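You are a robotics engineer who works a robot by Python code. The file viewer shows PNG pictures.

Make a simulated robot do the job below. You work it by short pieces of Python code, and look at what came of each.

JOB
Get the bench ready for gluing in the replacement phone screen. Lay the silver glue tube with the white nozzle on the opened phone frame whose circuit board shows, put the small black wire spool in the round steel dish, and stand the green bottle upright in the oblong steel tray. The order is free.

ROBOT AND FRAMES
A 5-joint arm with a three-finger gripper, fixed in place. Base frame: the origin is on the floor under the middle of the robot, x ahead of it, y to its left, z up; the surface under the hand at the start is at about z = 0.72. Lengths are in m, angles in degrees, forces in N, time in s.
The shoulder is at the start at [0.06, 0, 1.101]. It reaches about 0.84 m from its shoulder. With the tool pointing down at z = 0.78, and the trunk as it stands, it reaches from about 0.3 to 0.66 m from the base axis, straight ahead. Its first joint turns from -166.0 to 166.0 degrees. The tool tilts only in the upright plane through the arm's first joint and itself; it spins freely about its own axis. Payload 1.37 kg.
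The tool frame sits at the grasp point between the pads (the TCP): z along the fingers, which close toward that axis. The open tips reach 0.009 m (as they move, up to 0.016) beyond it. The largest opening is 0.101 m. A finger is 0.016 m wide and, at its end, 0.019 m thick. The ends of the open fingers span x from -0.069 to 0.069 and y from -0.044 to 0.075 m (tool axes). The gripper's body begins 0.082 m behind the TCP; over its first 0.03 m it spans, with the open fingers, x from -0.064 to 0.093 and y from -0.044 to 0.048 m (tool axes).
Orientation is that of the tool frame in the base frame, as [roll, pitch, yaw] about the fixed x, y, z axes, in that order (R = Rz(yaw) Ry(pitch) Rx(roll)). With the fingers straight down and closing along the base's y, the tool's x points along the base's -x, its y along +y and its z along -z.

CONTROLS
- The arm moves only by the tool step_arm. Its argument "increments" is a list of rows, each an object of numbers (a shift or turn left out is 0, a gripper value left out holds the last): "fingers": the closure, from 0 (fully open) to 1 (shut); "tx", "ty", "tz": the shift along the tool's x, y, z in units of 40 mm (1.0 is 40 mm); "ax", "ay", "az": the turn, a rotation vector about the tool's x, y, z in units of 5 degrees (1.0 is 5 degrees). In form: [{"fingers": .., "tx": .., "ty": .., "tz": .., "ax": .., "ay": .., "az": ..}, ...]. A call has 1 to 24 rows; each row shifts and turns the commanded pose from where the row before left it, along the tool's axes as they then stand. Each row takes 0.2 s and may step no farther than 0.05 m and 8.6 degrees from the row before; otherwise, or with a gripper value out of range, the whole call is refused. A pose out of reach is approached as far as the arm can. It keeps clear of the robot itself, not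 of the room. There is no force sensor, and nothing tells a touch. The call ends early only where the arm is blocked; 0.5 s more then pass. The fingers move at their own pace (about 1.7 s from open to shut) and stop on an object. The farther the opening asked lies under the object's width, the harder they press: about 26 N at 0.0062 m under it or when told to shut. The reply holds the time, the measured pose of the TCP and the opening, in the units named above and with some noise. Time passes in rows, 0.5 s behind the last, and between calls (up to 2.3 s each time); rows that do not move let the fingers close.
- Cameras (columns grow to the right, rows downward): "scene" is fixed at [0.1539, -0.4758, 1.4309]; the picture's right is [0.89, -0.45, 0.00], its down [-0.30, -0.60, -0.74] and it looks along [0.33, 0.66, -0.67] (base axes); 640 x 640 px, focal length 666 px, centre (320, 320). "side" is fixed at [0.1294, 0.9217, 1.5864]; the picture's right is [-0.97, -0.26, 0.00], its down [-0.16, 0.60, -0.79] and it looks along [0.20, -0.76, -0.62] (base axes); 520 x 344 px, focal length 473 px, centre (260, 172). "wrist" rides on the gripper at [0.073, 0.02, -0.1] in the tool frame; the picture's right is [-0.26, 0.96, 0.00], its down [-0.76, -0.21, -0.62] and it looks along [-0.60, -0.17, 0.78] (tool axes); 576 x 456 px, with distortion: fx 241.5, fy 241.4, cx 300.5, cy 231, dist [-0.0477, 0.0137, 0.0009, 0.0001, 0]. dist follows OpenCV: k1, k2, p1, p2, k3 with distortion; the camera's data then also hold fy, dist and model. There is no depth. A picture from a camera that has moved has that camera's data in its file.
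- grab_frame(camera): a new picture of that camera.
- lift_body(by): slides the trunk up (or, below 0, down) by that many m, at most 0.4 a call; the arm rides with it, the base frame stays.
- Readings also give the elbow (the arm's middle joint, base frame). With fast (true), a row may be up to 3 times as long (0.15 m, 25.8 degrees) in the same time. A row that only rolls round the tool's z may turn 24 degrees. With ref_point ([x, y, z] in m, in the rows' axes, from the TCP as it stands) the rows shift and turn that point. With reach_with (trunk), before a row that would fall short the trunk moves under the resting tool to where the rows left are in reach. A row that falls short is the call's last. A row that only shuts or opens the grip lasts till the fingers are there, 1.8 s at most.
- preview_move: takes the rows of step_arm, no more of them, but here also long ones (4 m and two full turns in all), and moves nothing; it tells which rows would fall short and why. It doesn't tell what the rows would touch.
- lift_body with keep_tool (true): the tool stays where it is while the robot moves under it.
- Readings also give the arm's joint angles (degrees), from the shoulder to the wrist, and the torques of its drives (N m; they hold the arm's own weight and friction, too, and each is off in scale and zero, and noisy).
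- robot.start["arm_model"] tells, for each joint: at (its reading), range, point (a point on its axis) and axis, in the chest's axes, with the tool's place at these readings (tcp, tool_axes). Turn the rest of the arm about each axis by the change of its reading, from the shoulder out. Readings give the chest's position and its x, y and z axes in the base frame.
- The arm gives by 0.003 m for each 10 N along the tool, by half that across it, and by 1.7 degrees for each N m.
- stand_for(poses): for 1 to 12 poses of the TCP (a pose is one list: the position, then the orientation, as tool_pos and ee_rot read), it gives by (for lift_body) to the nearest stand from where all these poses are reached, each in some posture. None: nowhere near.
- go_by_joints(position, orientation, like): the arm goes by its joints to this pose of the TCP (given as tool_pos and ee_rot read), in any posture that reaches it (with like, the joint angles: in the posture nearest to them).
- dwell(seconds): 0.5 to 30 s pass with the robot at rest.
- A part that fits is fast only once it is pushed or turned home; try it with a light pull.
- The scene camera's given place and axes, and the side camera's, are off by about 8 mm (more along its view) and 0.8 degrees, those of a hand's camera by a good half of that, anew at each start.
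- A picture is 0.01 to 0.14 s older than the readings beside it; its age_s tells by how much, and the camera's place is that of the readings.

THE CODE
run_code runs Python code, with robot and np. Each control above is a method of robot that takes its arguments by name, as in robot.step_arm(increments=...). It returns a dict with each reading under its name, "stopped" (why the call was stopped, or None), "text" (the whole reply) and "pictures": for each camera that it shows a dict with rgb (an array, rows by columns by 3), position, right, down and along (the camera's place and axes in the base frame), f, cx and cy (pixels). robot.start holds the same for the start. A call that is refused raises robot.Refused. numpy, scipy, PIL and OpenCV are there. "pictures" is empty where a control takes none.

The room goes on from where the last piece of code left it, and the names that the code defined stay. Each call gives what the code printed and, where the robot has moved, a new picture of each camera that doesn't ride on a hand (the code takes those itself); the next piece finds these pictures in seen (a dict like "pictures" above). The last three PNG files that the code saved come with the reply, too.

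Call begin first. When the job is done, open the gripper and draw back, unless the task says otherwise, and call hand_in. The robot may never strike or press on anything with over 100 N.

Request:
begin()

```text
The code runs in /workdir/runs/start0.
time_s: 0.0
tool_pos: [0.4832, 0.0037, 1.0128]
ee_rot: [180.0, 0.0, -180.0]
opening: 0.0984
joint angles: [-0.5, 28.9, 0.0, 98.6, 0.0, 52.5, 0.5]
joint torques: [0.07, -14.01, 0.94, -7.82, 0.08, 0.14, 0.17]
elbow: [0.253, 0.0009, 1.3808]
trunk travel left (down, up): [-0.5, 0.09]
chest position: [0.0003, -0.0001, 1.0997]
chest axes: [[1.0, -0.0002, 0.0], [0.0002, 1.0, -0.0007], [0.0, 0.0007, 1.0]]
at 0 s; pictures: scene, side
```

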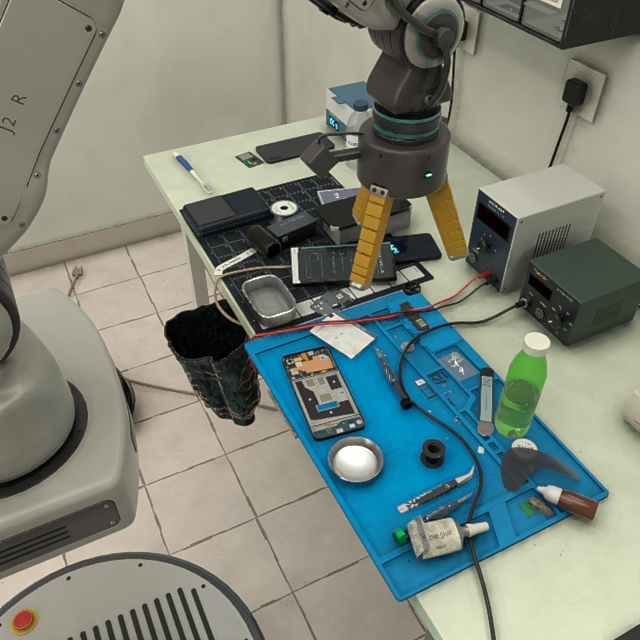

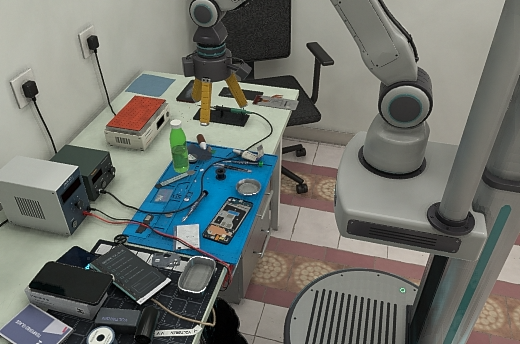

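```python
from PIL import Image
import cv2, json
print({k:(v if k!='pictures' else list(v.keys())) for k,v in robot.start.items()})
r=robot.grab_frame(camera='wrist')
print(r['text'])
p=r['pictures']['wrist']
print({k:v for k,v in p.items() if k!='rgb'})
Image.fromarray(p['rgb']).resize((1152,912),Image.LANCZOS).save('w.png')
s=robot.start['pictures']['scene']
print({k:v for k,v in s.items() if k!='rgb'})
Image.fromarray(s['rgb'][260:620,220:620]).resize((1200,1080),Image.LANCZOS).save('s.png')
s=robot.start['pictures']['side']
print({k:v for k,v in s.items() if k!='rgb'})
Image.fromarray(s['rgb'][100:320,100:320]).resize((1100,1100),Image.LANCZOS).save('sd.png')
```

```text
{'stopped': None, 'text': 'time_s: 0.0\ntool_pos: [0.4832, 0.0037, 1.0128]\nee_rot: [180.0, 0.0, -180.0]\nopening: 0.0984\njoint angles: [-0.5, 28.9, 0.0, 98.6, 0.0, 52.5, 0.5]\njoint torques: [0.07, -14.01, 0.94, -7.82, 0.08, 0.14, 0.17]\nelbow: [0.253, 0.0009, 1.3808]\ntrunk travel left (down, up): [-0.5, 0.09]\nchest position: [0.0003, -0.0001, 1.0997]\nchest axes: [[1.0, -0.0002, 0.0], [0.0002, 1.0, -0.0007], [0.0, 0.0007, 1.0]]', 'time_s': 0.0, 'tool_pos': [0.4832, 0.0037, 1.0128], 'ee_rot': [180.0, 0.0, -180.0], 'opening': 0.0984, 'joint angles': [-0.5, 28.9, 0.0, 98.6, 0.0, 52.5, 0.5], 'joint torques': [0.07, -14.01, 0.94, -7.82, 0.08, 0.14, 0.17], 'elbow': [0.253, 0.0009, 1.3808], 'trunk travel left (down, up)': [-0.5, 0.09], 'chest position': [0.0003, -0.0001, 1.0997], 'chest axes': [[1.0, -0.0002, 0.0], [0.0002, 1.0, -0.0007], [0.0, 0.0007, 1.0]], 'pictures': ['scene', 'wrist', 'side'], 'arm_model': {'at': [-0.46, 28.88, 0.0, 98.62, 0.0, 52.5, 0.47], 'range': [[-164.0, 164.0], [-84.0, 118.0], [0.0, 0.0], [2.0, 147.0], [0.0, 0.0], [-115.0, 115.0], [-172.0, 172.0]], 'point': [[0.06, -0.0007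, -0.1563], [0.06, -0.0008, 0.0001], [0.1089, -0.0005, 0.0888], [0.2538, 0.0006, 0.2789], [0.3419, 0.0013, 0.2554], [0.4839, 0.0025, 0.1464], [0.4839, 0.0026, 0.0764]], 'axis': [[0.0, 0.0007, -1.0], [-0.008, 1.0, 0.0007], [0.0, 0.0, 0.0], [-0.008, 1.0, 0.0007], [0.0, 0.0, 0.0], [-0.008, 1.0, 0.0007], [0.0, 0.0007, -1.0]], 'slides': [False, False, False, False, False, False, False], 'tcp': [0.4839, 0.0027, -0.0885], 'tool_axes': [[-1.0, 0.0002, 0.0], [0.0002, 1.0, 0.0007], [0.0, 0.0007, -1.0]]}}
taken
{'position': array([0.412 , 0.0241, 1.1126]), 'right': array([ 0.2656,  0.9641, -0.0014]), 'down': array([ 0.7556, -0.2073,  0.6214]), 'along': array([ 0.5988, -0.1661, -0.7835]), 'f': 241.5, 'cx': 300.5, 'cy': 231.0, 'fy': 241.4, 'dist': array([-0.0477,  0.0137,  0.0009,  0.0001,  0.    ]), 'model': 'radial', 'age_s': 0.013}
{'position': array([ 0.1539, -0.4758,  1.4309]), 'right': array([ 0.8944, -0.4472,  0.    ]), 'down': array([-0.3013, -0.6027, -0.7389]), 'along': array([ 0.3304,  0.6609, -0.6738]), 'f': 666.4, 'cx': 320.0, 'cy': 320.0, 'age_s': 0.051}
{'position': array([0.1294, 0.9217, 1.5864]), 'right': array([-0.9662, -0.2578,  0.    ]), 'down': array([-0.1592,  0.5969, -0.7864]), 'along': array([ 0.2027, -0.7598, -0.6178]), 'f': 472.6, 'cx': 260.0, 'cy': 172.0, 'age_s': 0.044}
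at 0 s; pictures: w.png, s.png, sd.png
```

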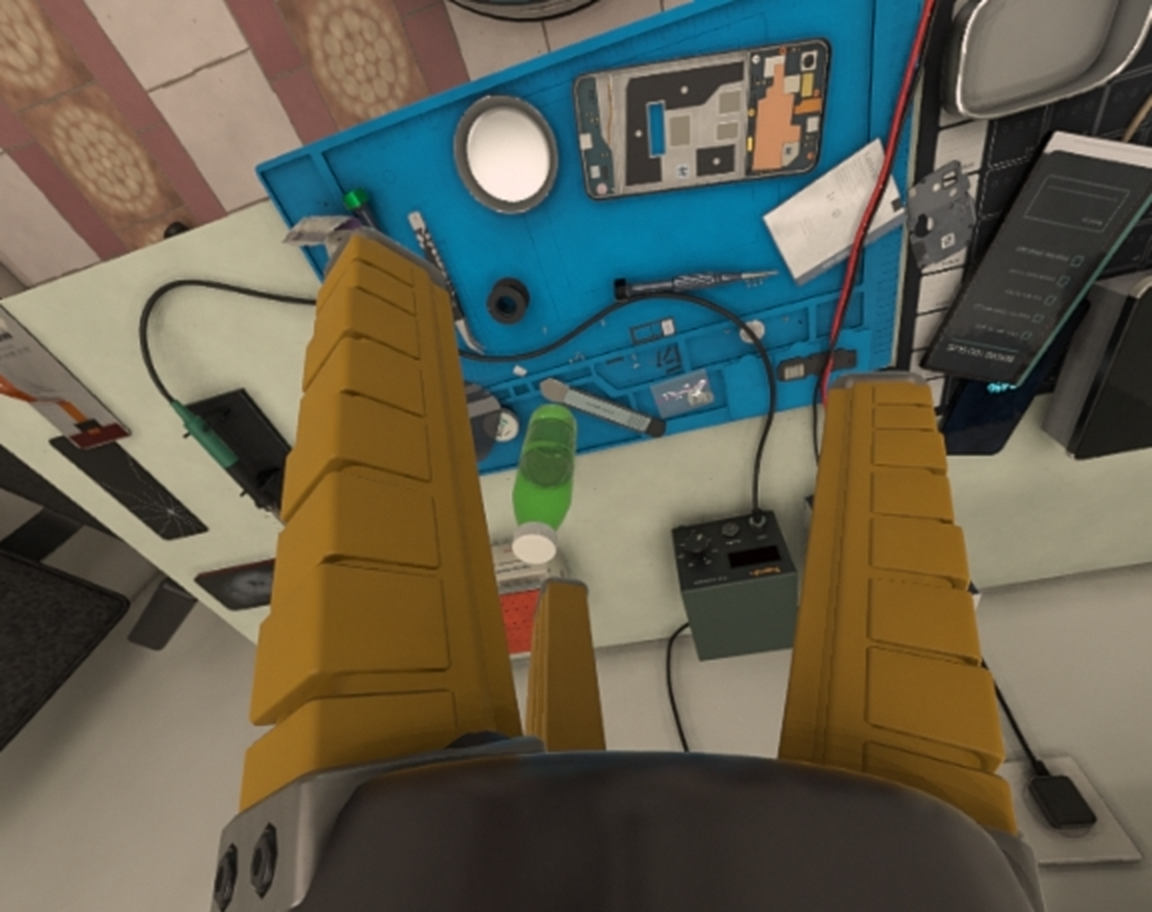

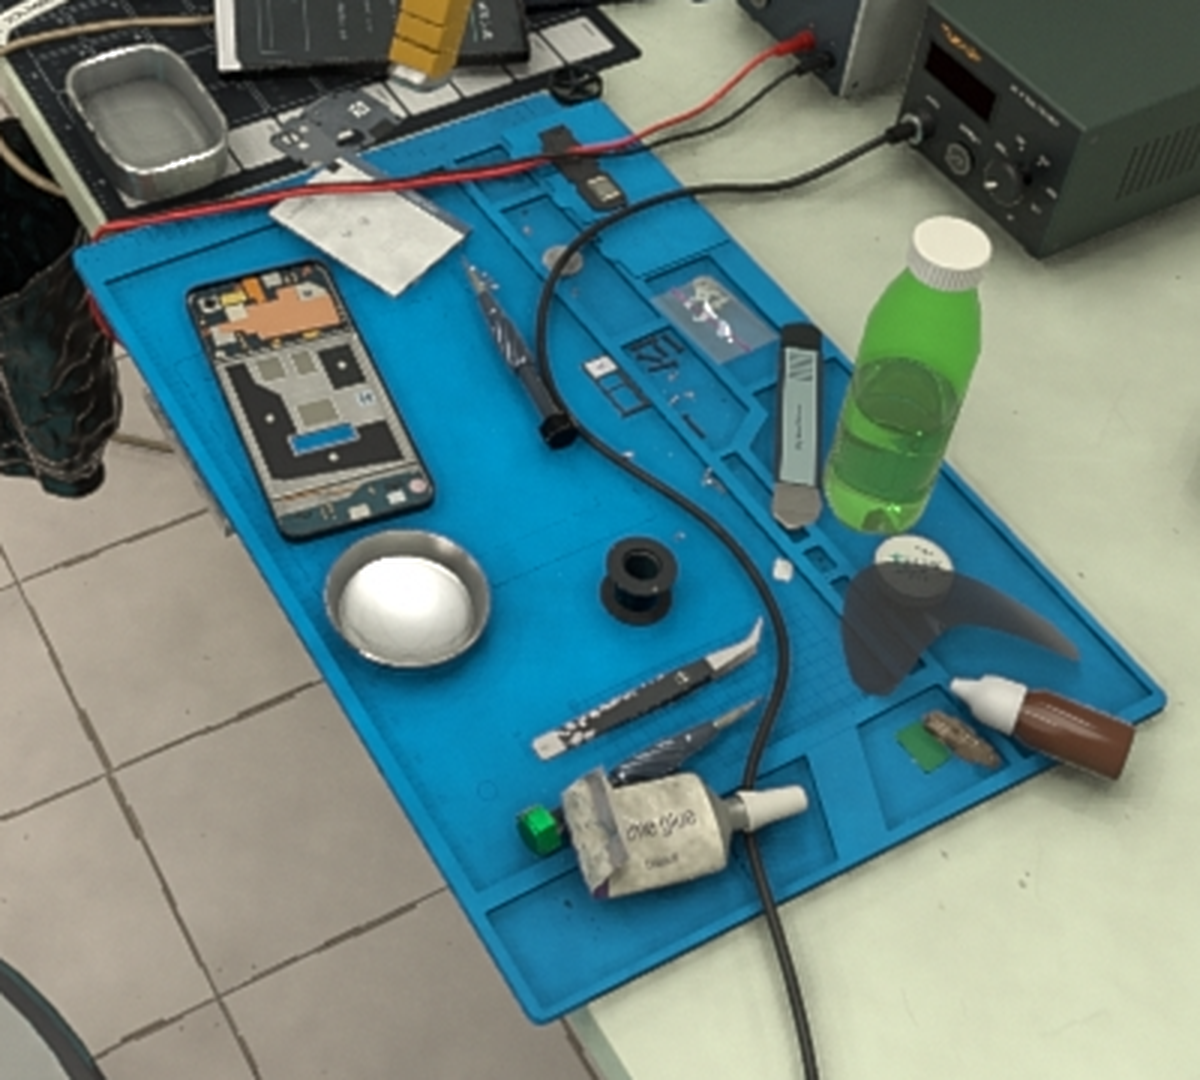

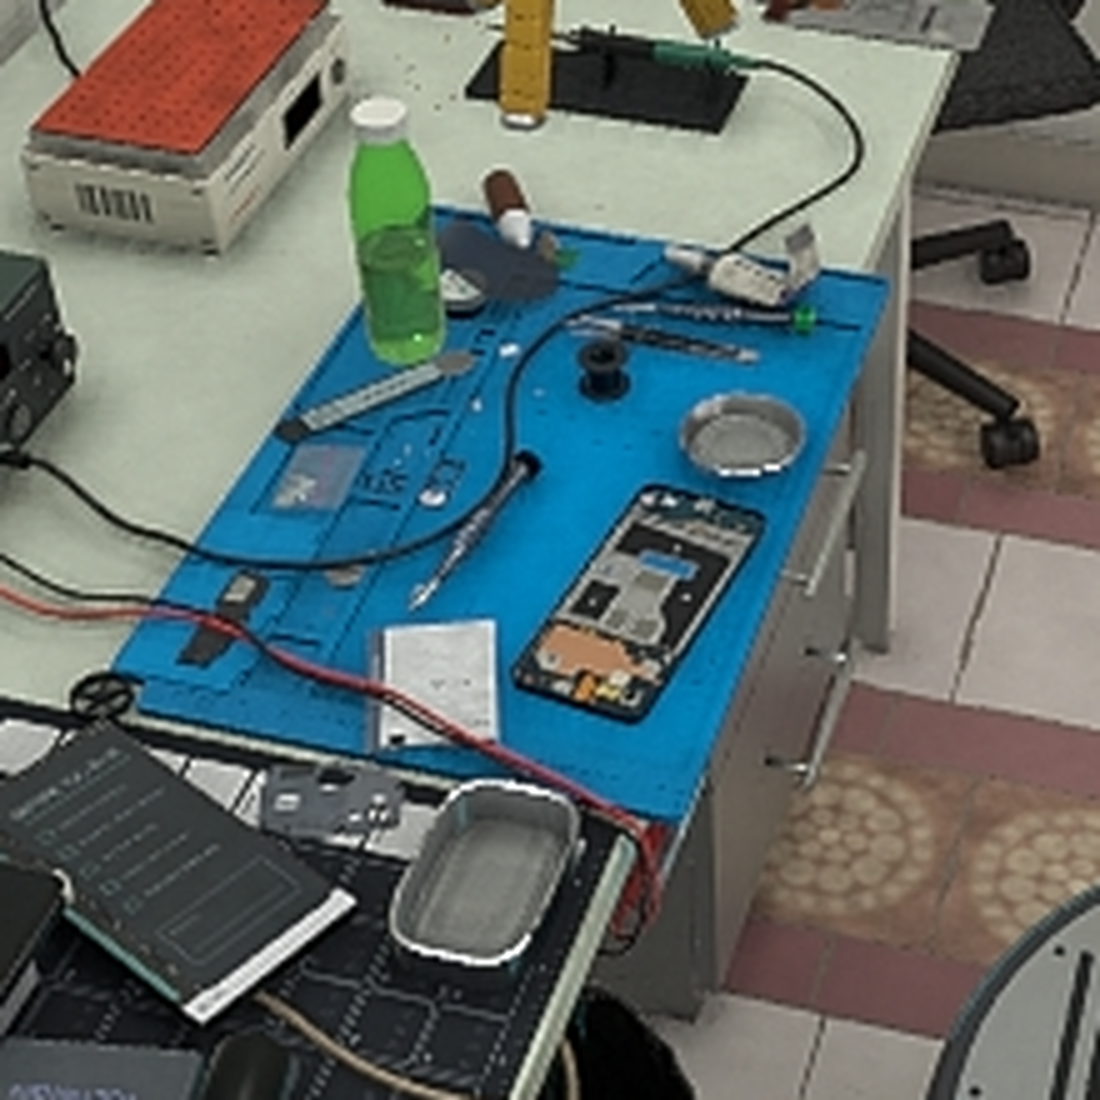

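```python
from scipy.spatial.transform import Rotation as Rot
from scipy.optimize import least_squares
np.set_printoptions(precision=4,suppress=True)
def ray(p,u,v):
    if 'dist' in p:
        K=np.array([[p['f'],0,p['cx']],[0,p['fy'],p['cy']],[0,0,1.]])
        x,y=cv2.undistortPoints(np.array([[[u,v]]],float),K,np.array(p['dist']))[0,0]
    else:
        x,y=(u-p['cx'])/p['f'],(v-p['cy'])/p['f']
    d=np.array(p['right'])*x+np.array(p['down'])*y+np.array(p['along'])
    return np.array(p['position']),d/np.linalg.norm(d)
def proj(p,X):
    X=np.atleast_2d(X)-np.array(p['position'])
    c=np.stack([X@p['right'],X@p['down'],X@p['along']],1)
    if 'dist' in p:
        K=np.array([[p['f'],0,p['cx']],[0,p['fy'],p['cy']],[0,0,1.]])
        return cv2.projectPoints(c,np.zeros(3),np.zeros(3),K,np.array(p['dist']))[0][:,0]
    return c[:,:2]/c[:,2:]*p['f']+[p['cx'],p['cy']]
def onz(p,u,v,z):
    o,d=ray(p,u,v); return o+d*(z-o[2])/d[2]
def tri(obs):
    A=np.zeros((3,3));b=np.zeros(3);rs=[]
    for p,u,v in obs:
        o,d=ray(p,u,v);M=np.eye(3)-np.outer(d,d);A+=M;b+=M@o;rs.append((o,M))
    X=np.linalg.solve(A,b)
    return X,[round(float(np.linalg.norm(M@(X-o))),4) for o,M in rs]
S0=robot.start['pictures']['scene'];D0=robot.start['pictures']['side'];W0=p
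def sc(u,v): return (S0,220+(u+.5)/3-.5,260+(v+.5)/3-.5)
def sd(u,v): return (D0,100+(u+.5)/5-.5,100+(v+.5)/5-.5)
def wr(u,v): return (W0,(u+.5)/2-.5,(v+.5)/2-.5)
for n,o in dict(spool=[sc(640,565),sd(603,355),wr(510,302)],cap=[sc(951,241),sd(379,110),wr(535,548)],dish=[sc(408,598),sd(743,433),wr(505,155)],green=[sc(541,828),sd(804,319),wr(357,199)],blue=[sc(324,439),sd(667,565),wr(656,128)],tray=[sc(147,105),sd(487,872)],nozz=[sc(805,798),sd(667,255)],sim=[sc(600,367),sd(433,497),wr(668,327)]).items():
    print(n,*tri(o), [onz(*a,0.725) for a in o])
```

```text
spool [ 0.5153 -0.081   0.7486] [0.0059, 0.0028, 0.0053] [array([ 0.521 , -0.0697,  0.725 ]), array([ 0.5276, -0.1138,  0.725 ]), array([ 0.5273, -0.0856,  0.725 ])]
cap [ 0.6368 -0.0865  0.8911] [0.0062, 0.0032, 0.0032] [array([0.7748, 0.0287, 0.725 ]), array([ 0.7628, -0.3323,  0.725 ]), array([ 0.8129, -0.1693,  0.725 ])]
dish [ 0.4232 -0.0481  0.7383] [0.0052, 0.0018, 0.0055] [array([ 0.4228, -0.0399,  0.725 ]), array([ 0.4276, -0.0659,  0.725 ]), array([ 0.4293, -0.0503,  0.725 ])]
green [ 0.4187 -0.1614  0.7349] [0.0051, 0.003, 0.0061] [array([ 0.417 , -0.1571,  0.725 ]), array([ 0.4217, -0.1786,  0.725 ]), array([ 0.425 , -0.1645,  0.725 ])]
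blue [0.4359 0.0532 0.7267] [0.0054, 0.0013, 0.0056] [array([0.4309, 0.0546, 0.725 ]), array([0.4364, 0.0497, 0.725 ]), array([0.4417, 0.0533, 0.725 ])]
tray [0.4447 0.2859 0.7466] [0.0014, 0.0014] [array([0.4523, 0.3094, 0.725 ]), array([0.4544, 0.2691, 0.725 ])]
nozz [ 0.5114 -0.1982  0.7406] [0.0029, 0.0029] [array([ 0.5162, -0.1923,  0.725 ]), array([ 0.5217, -0.2207,  0.725 ])]
sim [0.5747 0.0348 0.728 ] [0.0069, 0.0009, 0.0061] [array([0.5685, 0.0356, 0.725 ]), array([0.5772, 0.0308, 0.725 ]), array([0.5827, 0.0345, 0.725 ])]
at 0 s; pictures: none, as the robot has not moved
```

```python
R0=np.diag([-1.,1,-1])
last=robot.start
def pose(r=None):
    r=r or last
    return np.array(r['tool_pos']),Rot.from_euler('xyz',r['ee_rot'],degrees=True).as_matrix()
def Rd(psi,tilt=0,pos=None):
    R=Rot.from_euler('z',psi,degrees=True).as_matrix()@R0
    if tilt:
        a=np.arctan2(pos[1],pos[0]-0.06)
        ax=np.array([np.sin(a),-np.cos(a),0])  # positive: fingers point outward
        R=Rot.from_rotvec(ax*np.radians(tilt)).as_matrix()@R
    return R
def rows_to(P,R,P1,R1,step=0.03,ang=6,fingers=None):
    rv=Rot.from_matrix(R.T@R1).as_rotvec()
    n=int(max(1,np.ceil(np.linalg.norm(P1-P)/step),np.ceil(np.degrees(np.linalg.norm(rv))/ang)))
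    rows=[];Rc=R.copy()
    for i in range(n):
        t=Rc.T@(P1-P)/n/0.04; a=np.degrees(rv)/n/5
        row=dict(tx=float(t[0]),ty=float(t[1]),tz=float(t[2]),ax=float(a[0]),ay=float(a[1]),az=float(a[2]))
        if fingers is not None: row['fingers']=fingers
        rows.append(row);Rc=Rc@Rot.from_rotvec(rv/n).as_matrix()
    return rows
def status(r=None):
    r=r or last
    print('t',r['time_s'],'pos',r['tool_pos'],'rot',r['ee_rot'],'open',r['opening'],'q',r['joint angles'],'tau',r['joint torques'],'stopped',r['stopped'])
def run(rows):
    global last
    for i in range(0,len(rows),24):
        last=robot.step_arm(increments=rows[i:i+24])
        if last['stopped']: print('STOPPED',last['stopped']);return False
    return True
def go(P1,R1=None,step=0.03,ang=6,fingers=None,quiet=False):
    P,R=pose();P1=np.array(P1,float)
    if R1 is None:R1=R
    ok=run(rows_to(P,R,P1,R1,step,ang,fingers))
    P,R=pose()
    e=np.linalg.norm(P-P1);ea=np.degrees(Rot.from_matrix(R.T@R1).magnitude())
    if not quiet: status(); print('  err %.4f %.2f'%(e,ea))
    return ok and e<0.01
shots=[]
def shot(name=None,scale=2):
    global last
    last=robot.dwell(seconds=0.5)
    p=robot.grab_frame(camera='wrist')['pictures']['wrist']
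    p['tp'],p['tR']=pose()
    shots.append(p)
    if name: Image.fromarray(p['rgb']).resize((576*scale,456*scale),Image.LANCZOS).save(name)
    return p
W0['tp'],W0['tR']=pose(); shots.append(W0)
go([0.50,-0.10,0.98],Rd(0)); print(last['text']); print(last['pictures'].keys())
shot('a.png')
go([0.47,-0.20,0.93],Rd(0)); shot('b.png')
go([0.48,-0.03,0.90],Rd(0)); shot('c.png')
```

```text
t 1.3 pos [0.5014, -0.1017, 0.9793] rot [180.0, -0.1, -180.0] open 0.0984 q [12.9, 36.1, 0.0, 93.1, 0.0, 50.9, -13.0] tau [0.29, -15.73, 0.91, -7.27, 0.09, 0.05, 0.17] stopped None
  err 0.0023 0.10
time_s: 1.3
tool_pos: [0.5014, -0.1017, 0.9793]
ee_rot: [180.0, -0.1, -180.0]
opening: 0.0984
joint angles: [12.9, 36.1, 0.0, 93.1, 0.0, 50.9, -13.0]
joint torques: [0.29, -15.73, 0.91, -7.27, 0.09, 0.05, 0.17]
elbow: [0.2803, -0.0518, 1.3504]
joints allow a turn about the tool's z of: [180.0, -160.0]
trunk travel left (down, up): [-0.5, 0.09]
chest position: [0.0005, -0.0005, 1.0997]
chest axes: [[1.0, 0.0001, -0.0001], [-0.0001, 1.0, -0.0004], [0.0001, 0.0004, 1.0]]
dict_keys([])
t 3.0 pos [0.4699, -0.2, 0.9284] rot [180.0, -0.1, -180.0] open 0.0984 q [26.1, 41.4, 0.0, 95.2, 0.0, 43.4, -26.1] tau [0.48, -16.77, 0.96, -6.87, 0.08, 0.06, 0.14] stopped None
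  err 0.0016 0.10
t 5.3 pos [0.4804, -0.0301, 0.9002] rot [180.0, 0.0, -180.0] open 0.0984 q [4.1, 40.5, 0.0, 105.9, 0.0, 33.6, -4.0] tau [0.3, -15.41, 0.98, -6.59, 0.1, 0.22, 0.13] stopped None
  err 0.0005 0.00
at 6 s; pictures: scene, side, a.png, b.png, c.png
```

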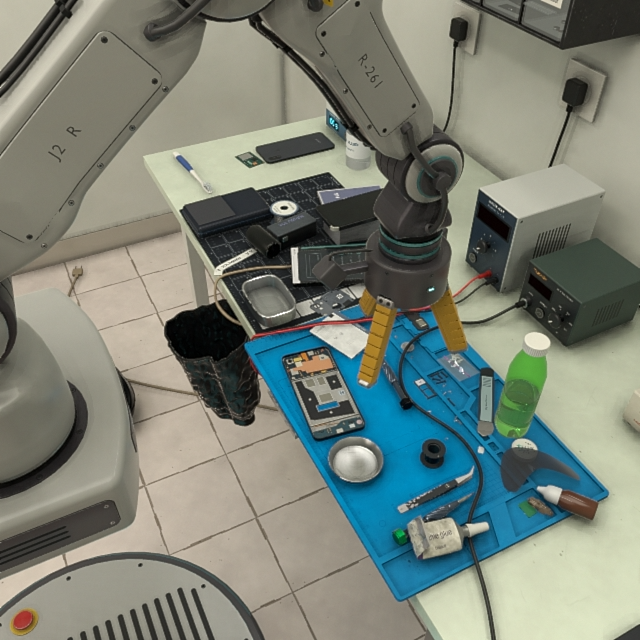

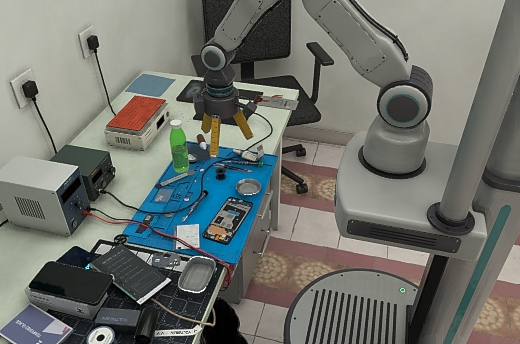

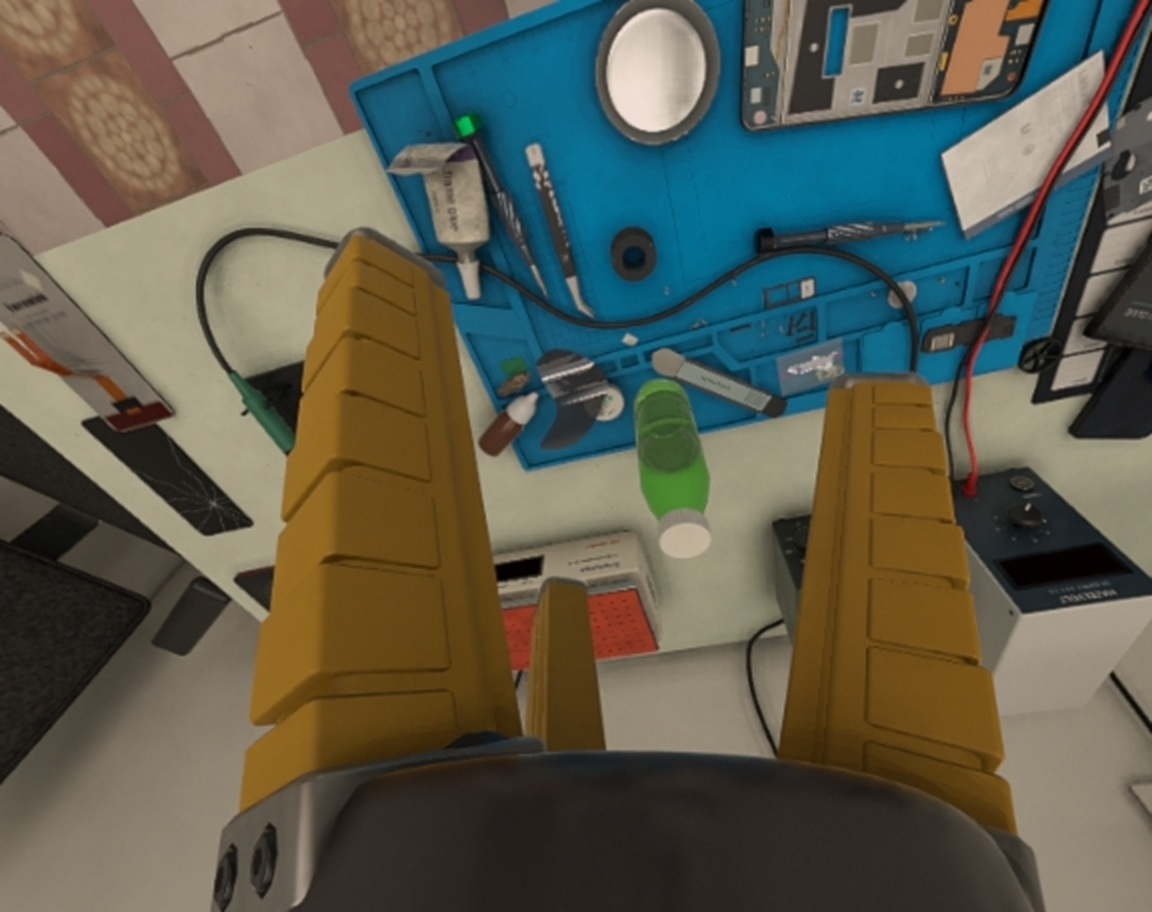

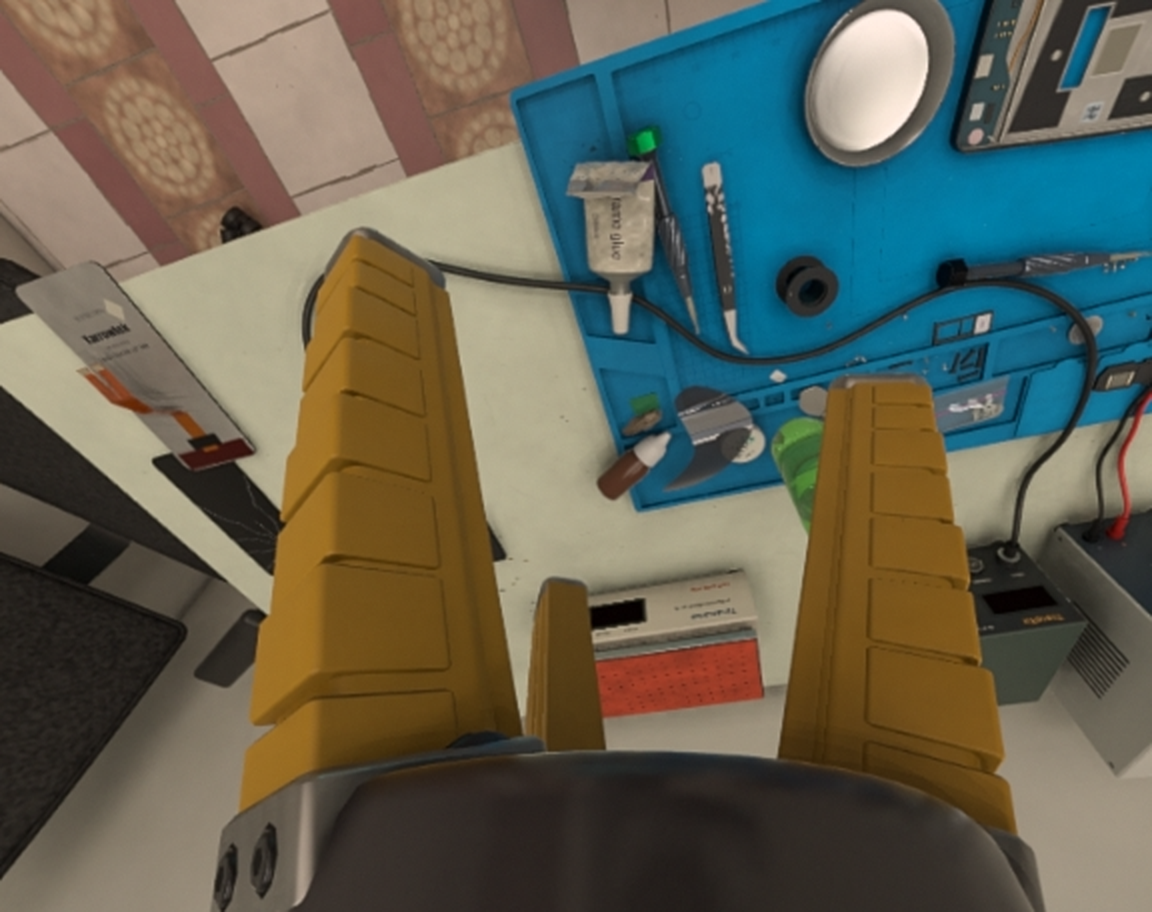

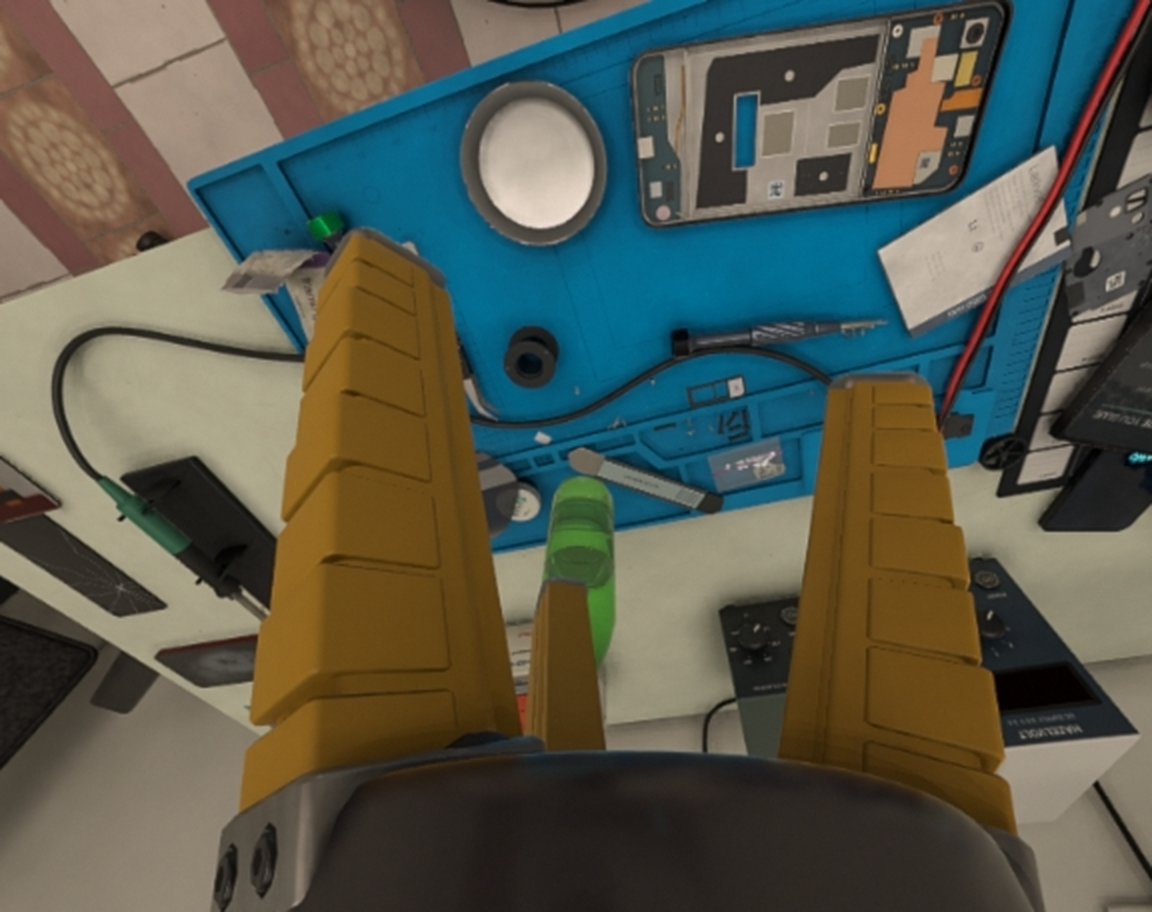

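```python
go([0.46,0.10,0.92],Rd(0),quiet=True); shot()
go([0.46,0.26,0.92],Rd(0),quiet=True); shot('a.png')
go([0.45,0.22,0.93],Rd(60),quiet=True); shot()
go([0.47,0.03,0.93],Rd(90),quiet=True); shot('b.png')
go([0.47,-0.13,0.90],Rd(90),quiet=True); shot('c.png')
status()
```

```text
t 18.8 pos [0.4734, -0.1308, 0.8987] rot [-180.0, 0.0, -89.9] open 0.0984 q [17.5, 42.0, 0.0, 102.6, 0.0, 35.4, -107.6] tau [0.1, -15.79, 0.91, -6.54, 0.1, 0.17, 0.17] stopped None
at 19 s; pictures: scene, side, a.png, b.png, c.png
```

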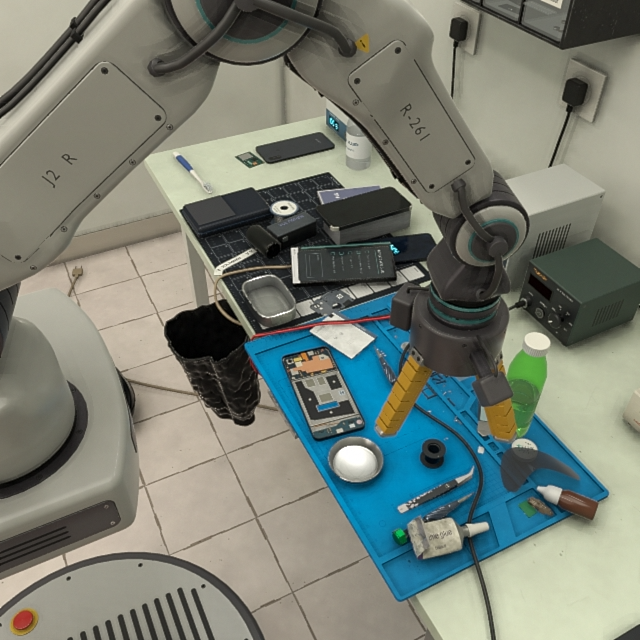

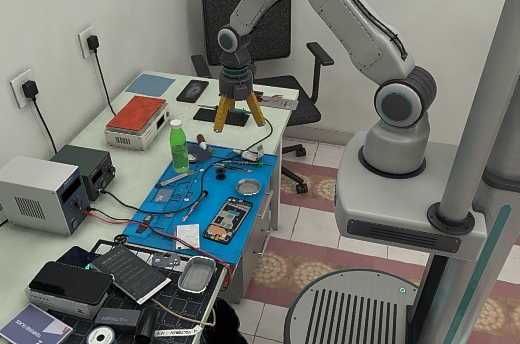

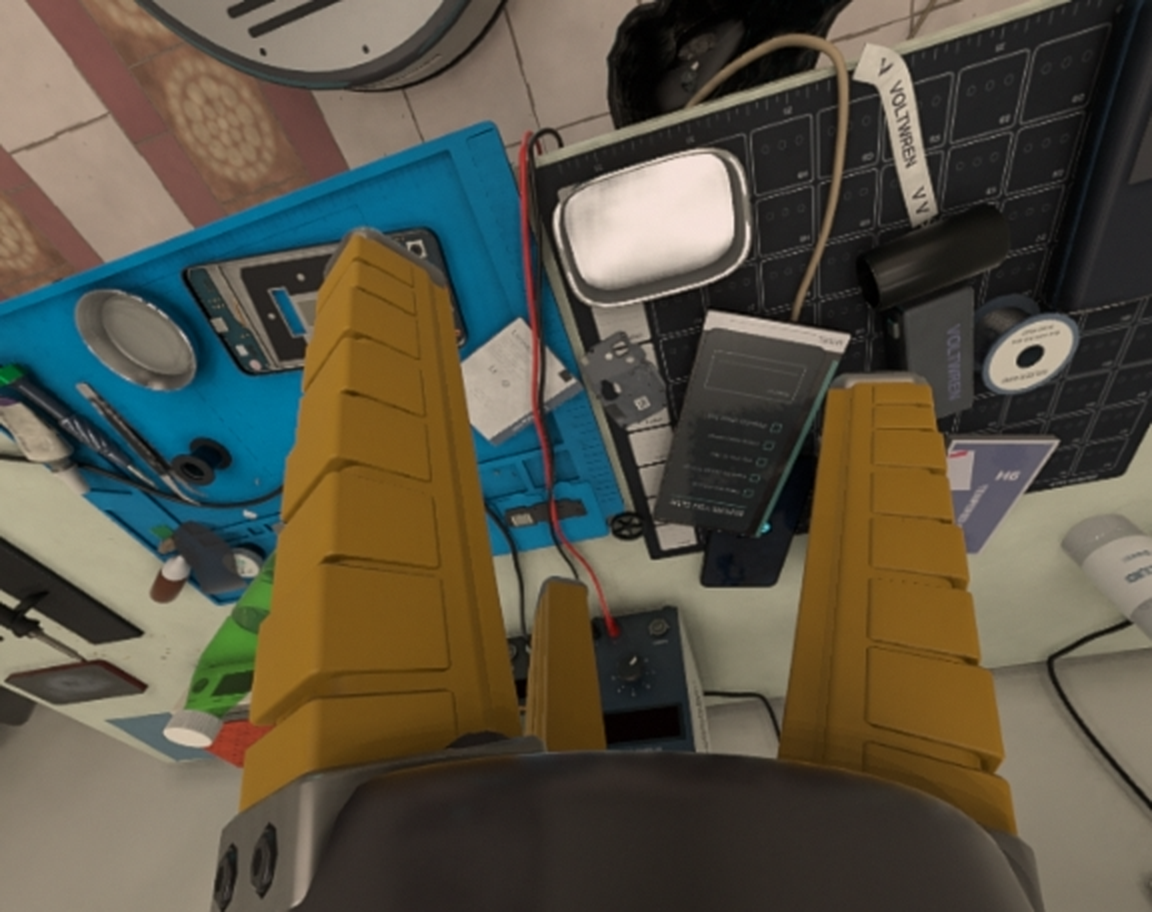

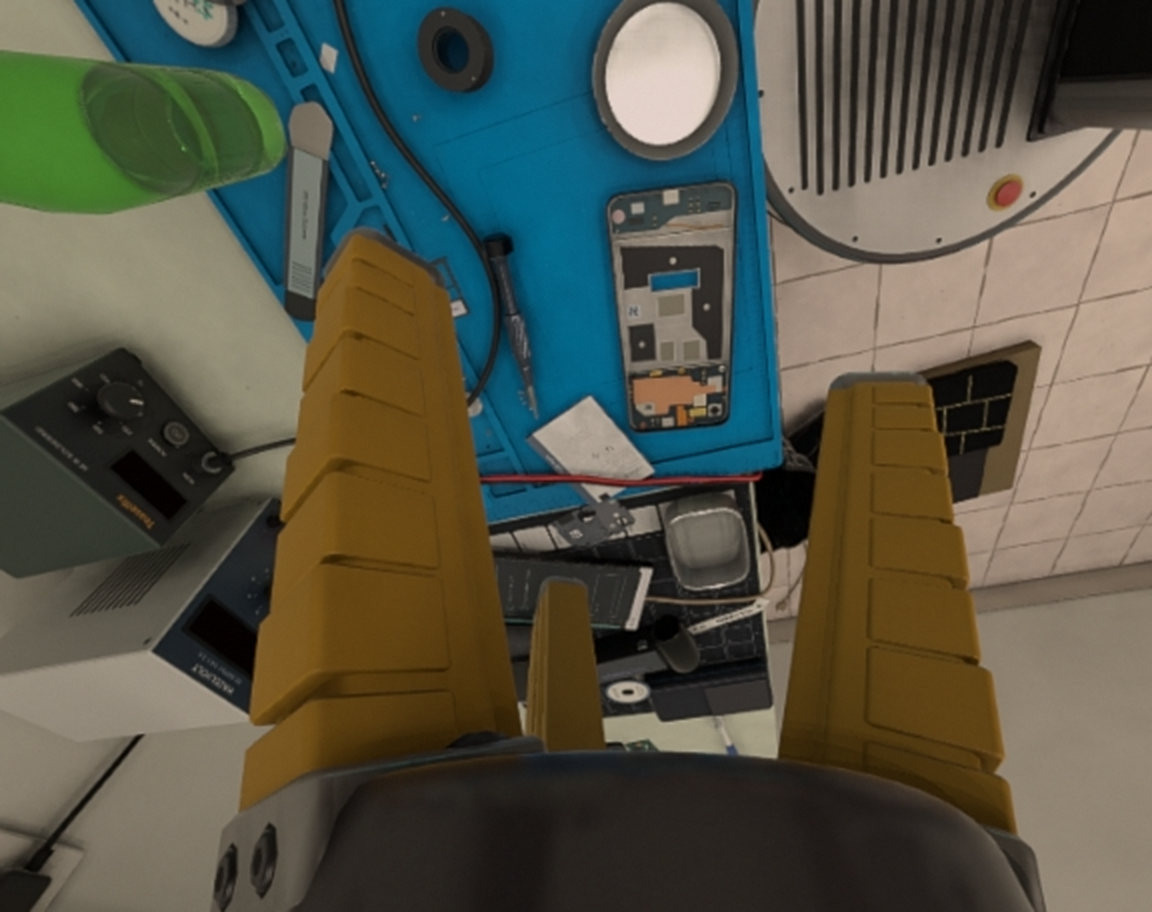

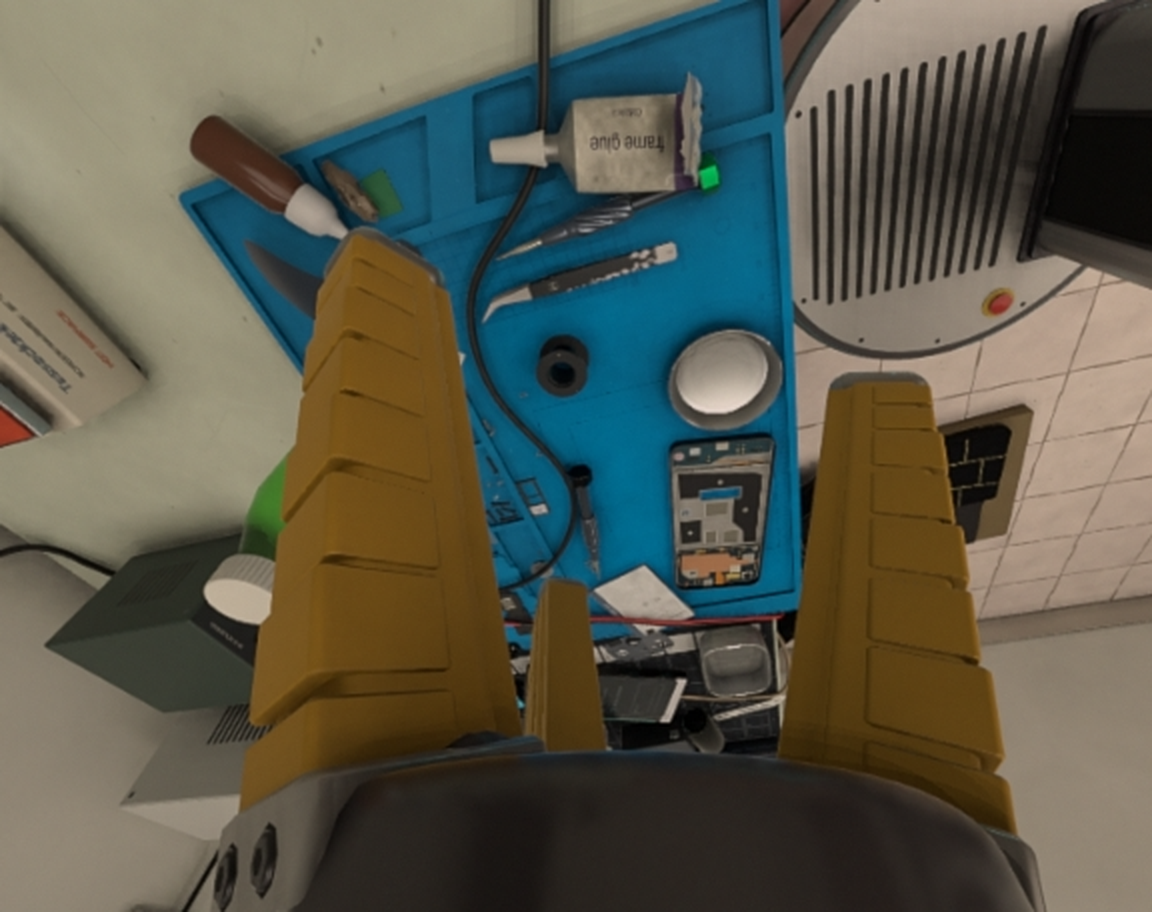

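```python
go([0.47,-0.05,0.94],Rd(0),quiet=True,ang=8); 
go([0.47,-0.02,0.94],Rd(-80),quiet=True,ang=8); shot()
go([0.46,-0.16,0.88],Rd(-80),quiet=True); shot('a.png')
go([0.44,-0.14,0.88],Rd(-150),quiet=True,ang=8); shot('b.png')
go([0.44,0.0,0.90],Rd(-150),quiet=True); shot('c.png')
status()
```

```text
t 31.8 pos [0.4386, -0.0005, 0.9043] rot [179.9, 0.0, 29.7] open 0.0984 q [0.1, 35.7, 0.0, 116.5, 0.0, 27.7, 150.2] tau [0.19, -13.64, 0.87, -5.83, 0.09, 0.1, 0.15] stopped None
at 32 s; pictures: scene, side, a.png, b.png, c.png
```

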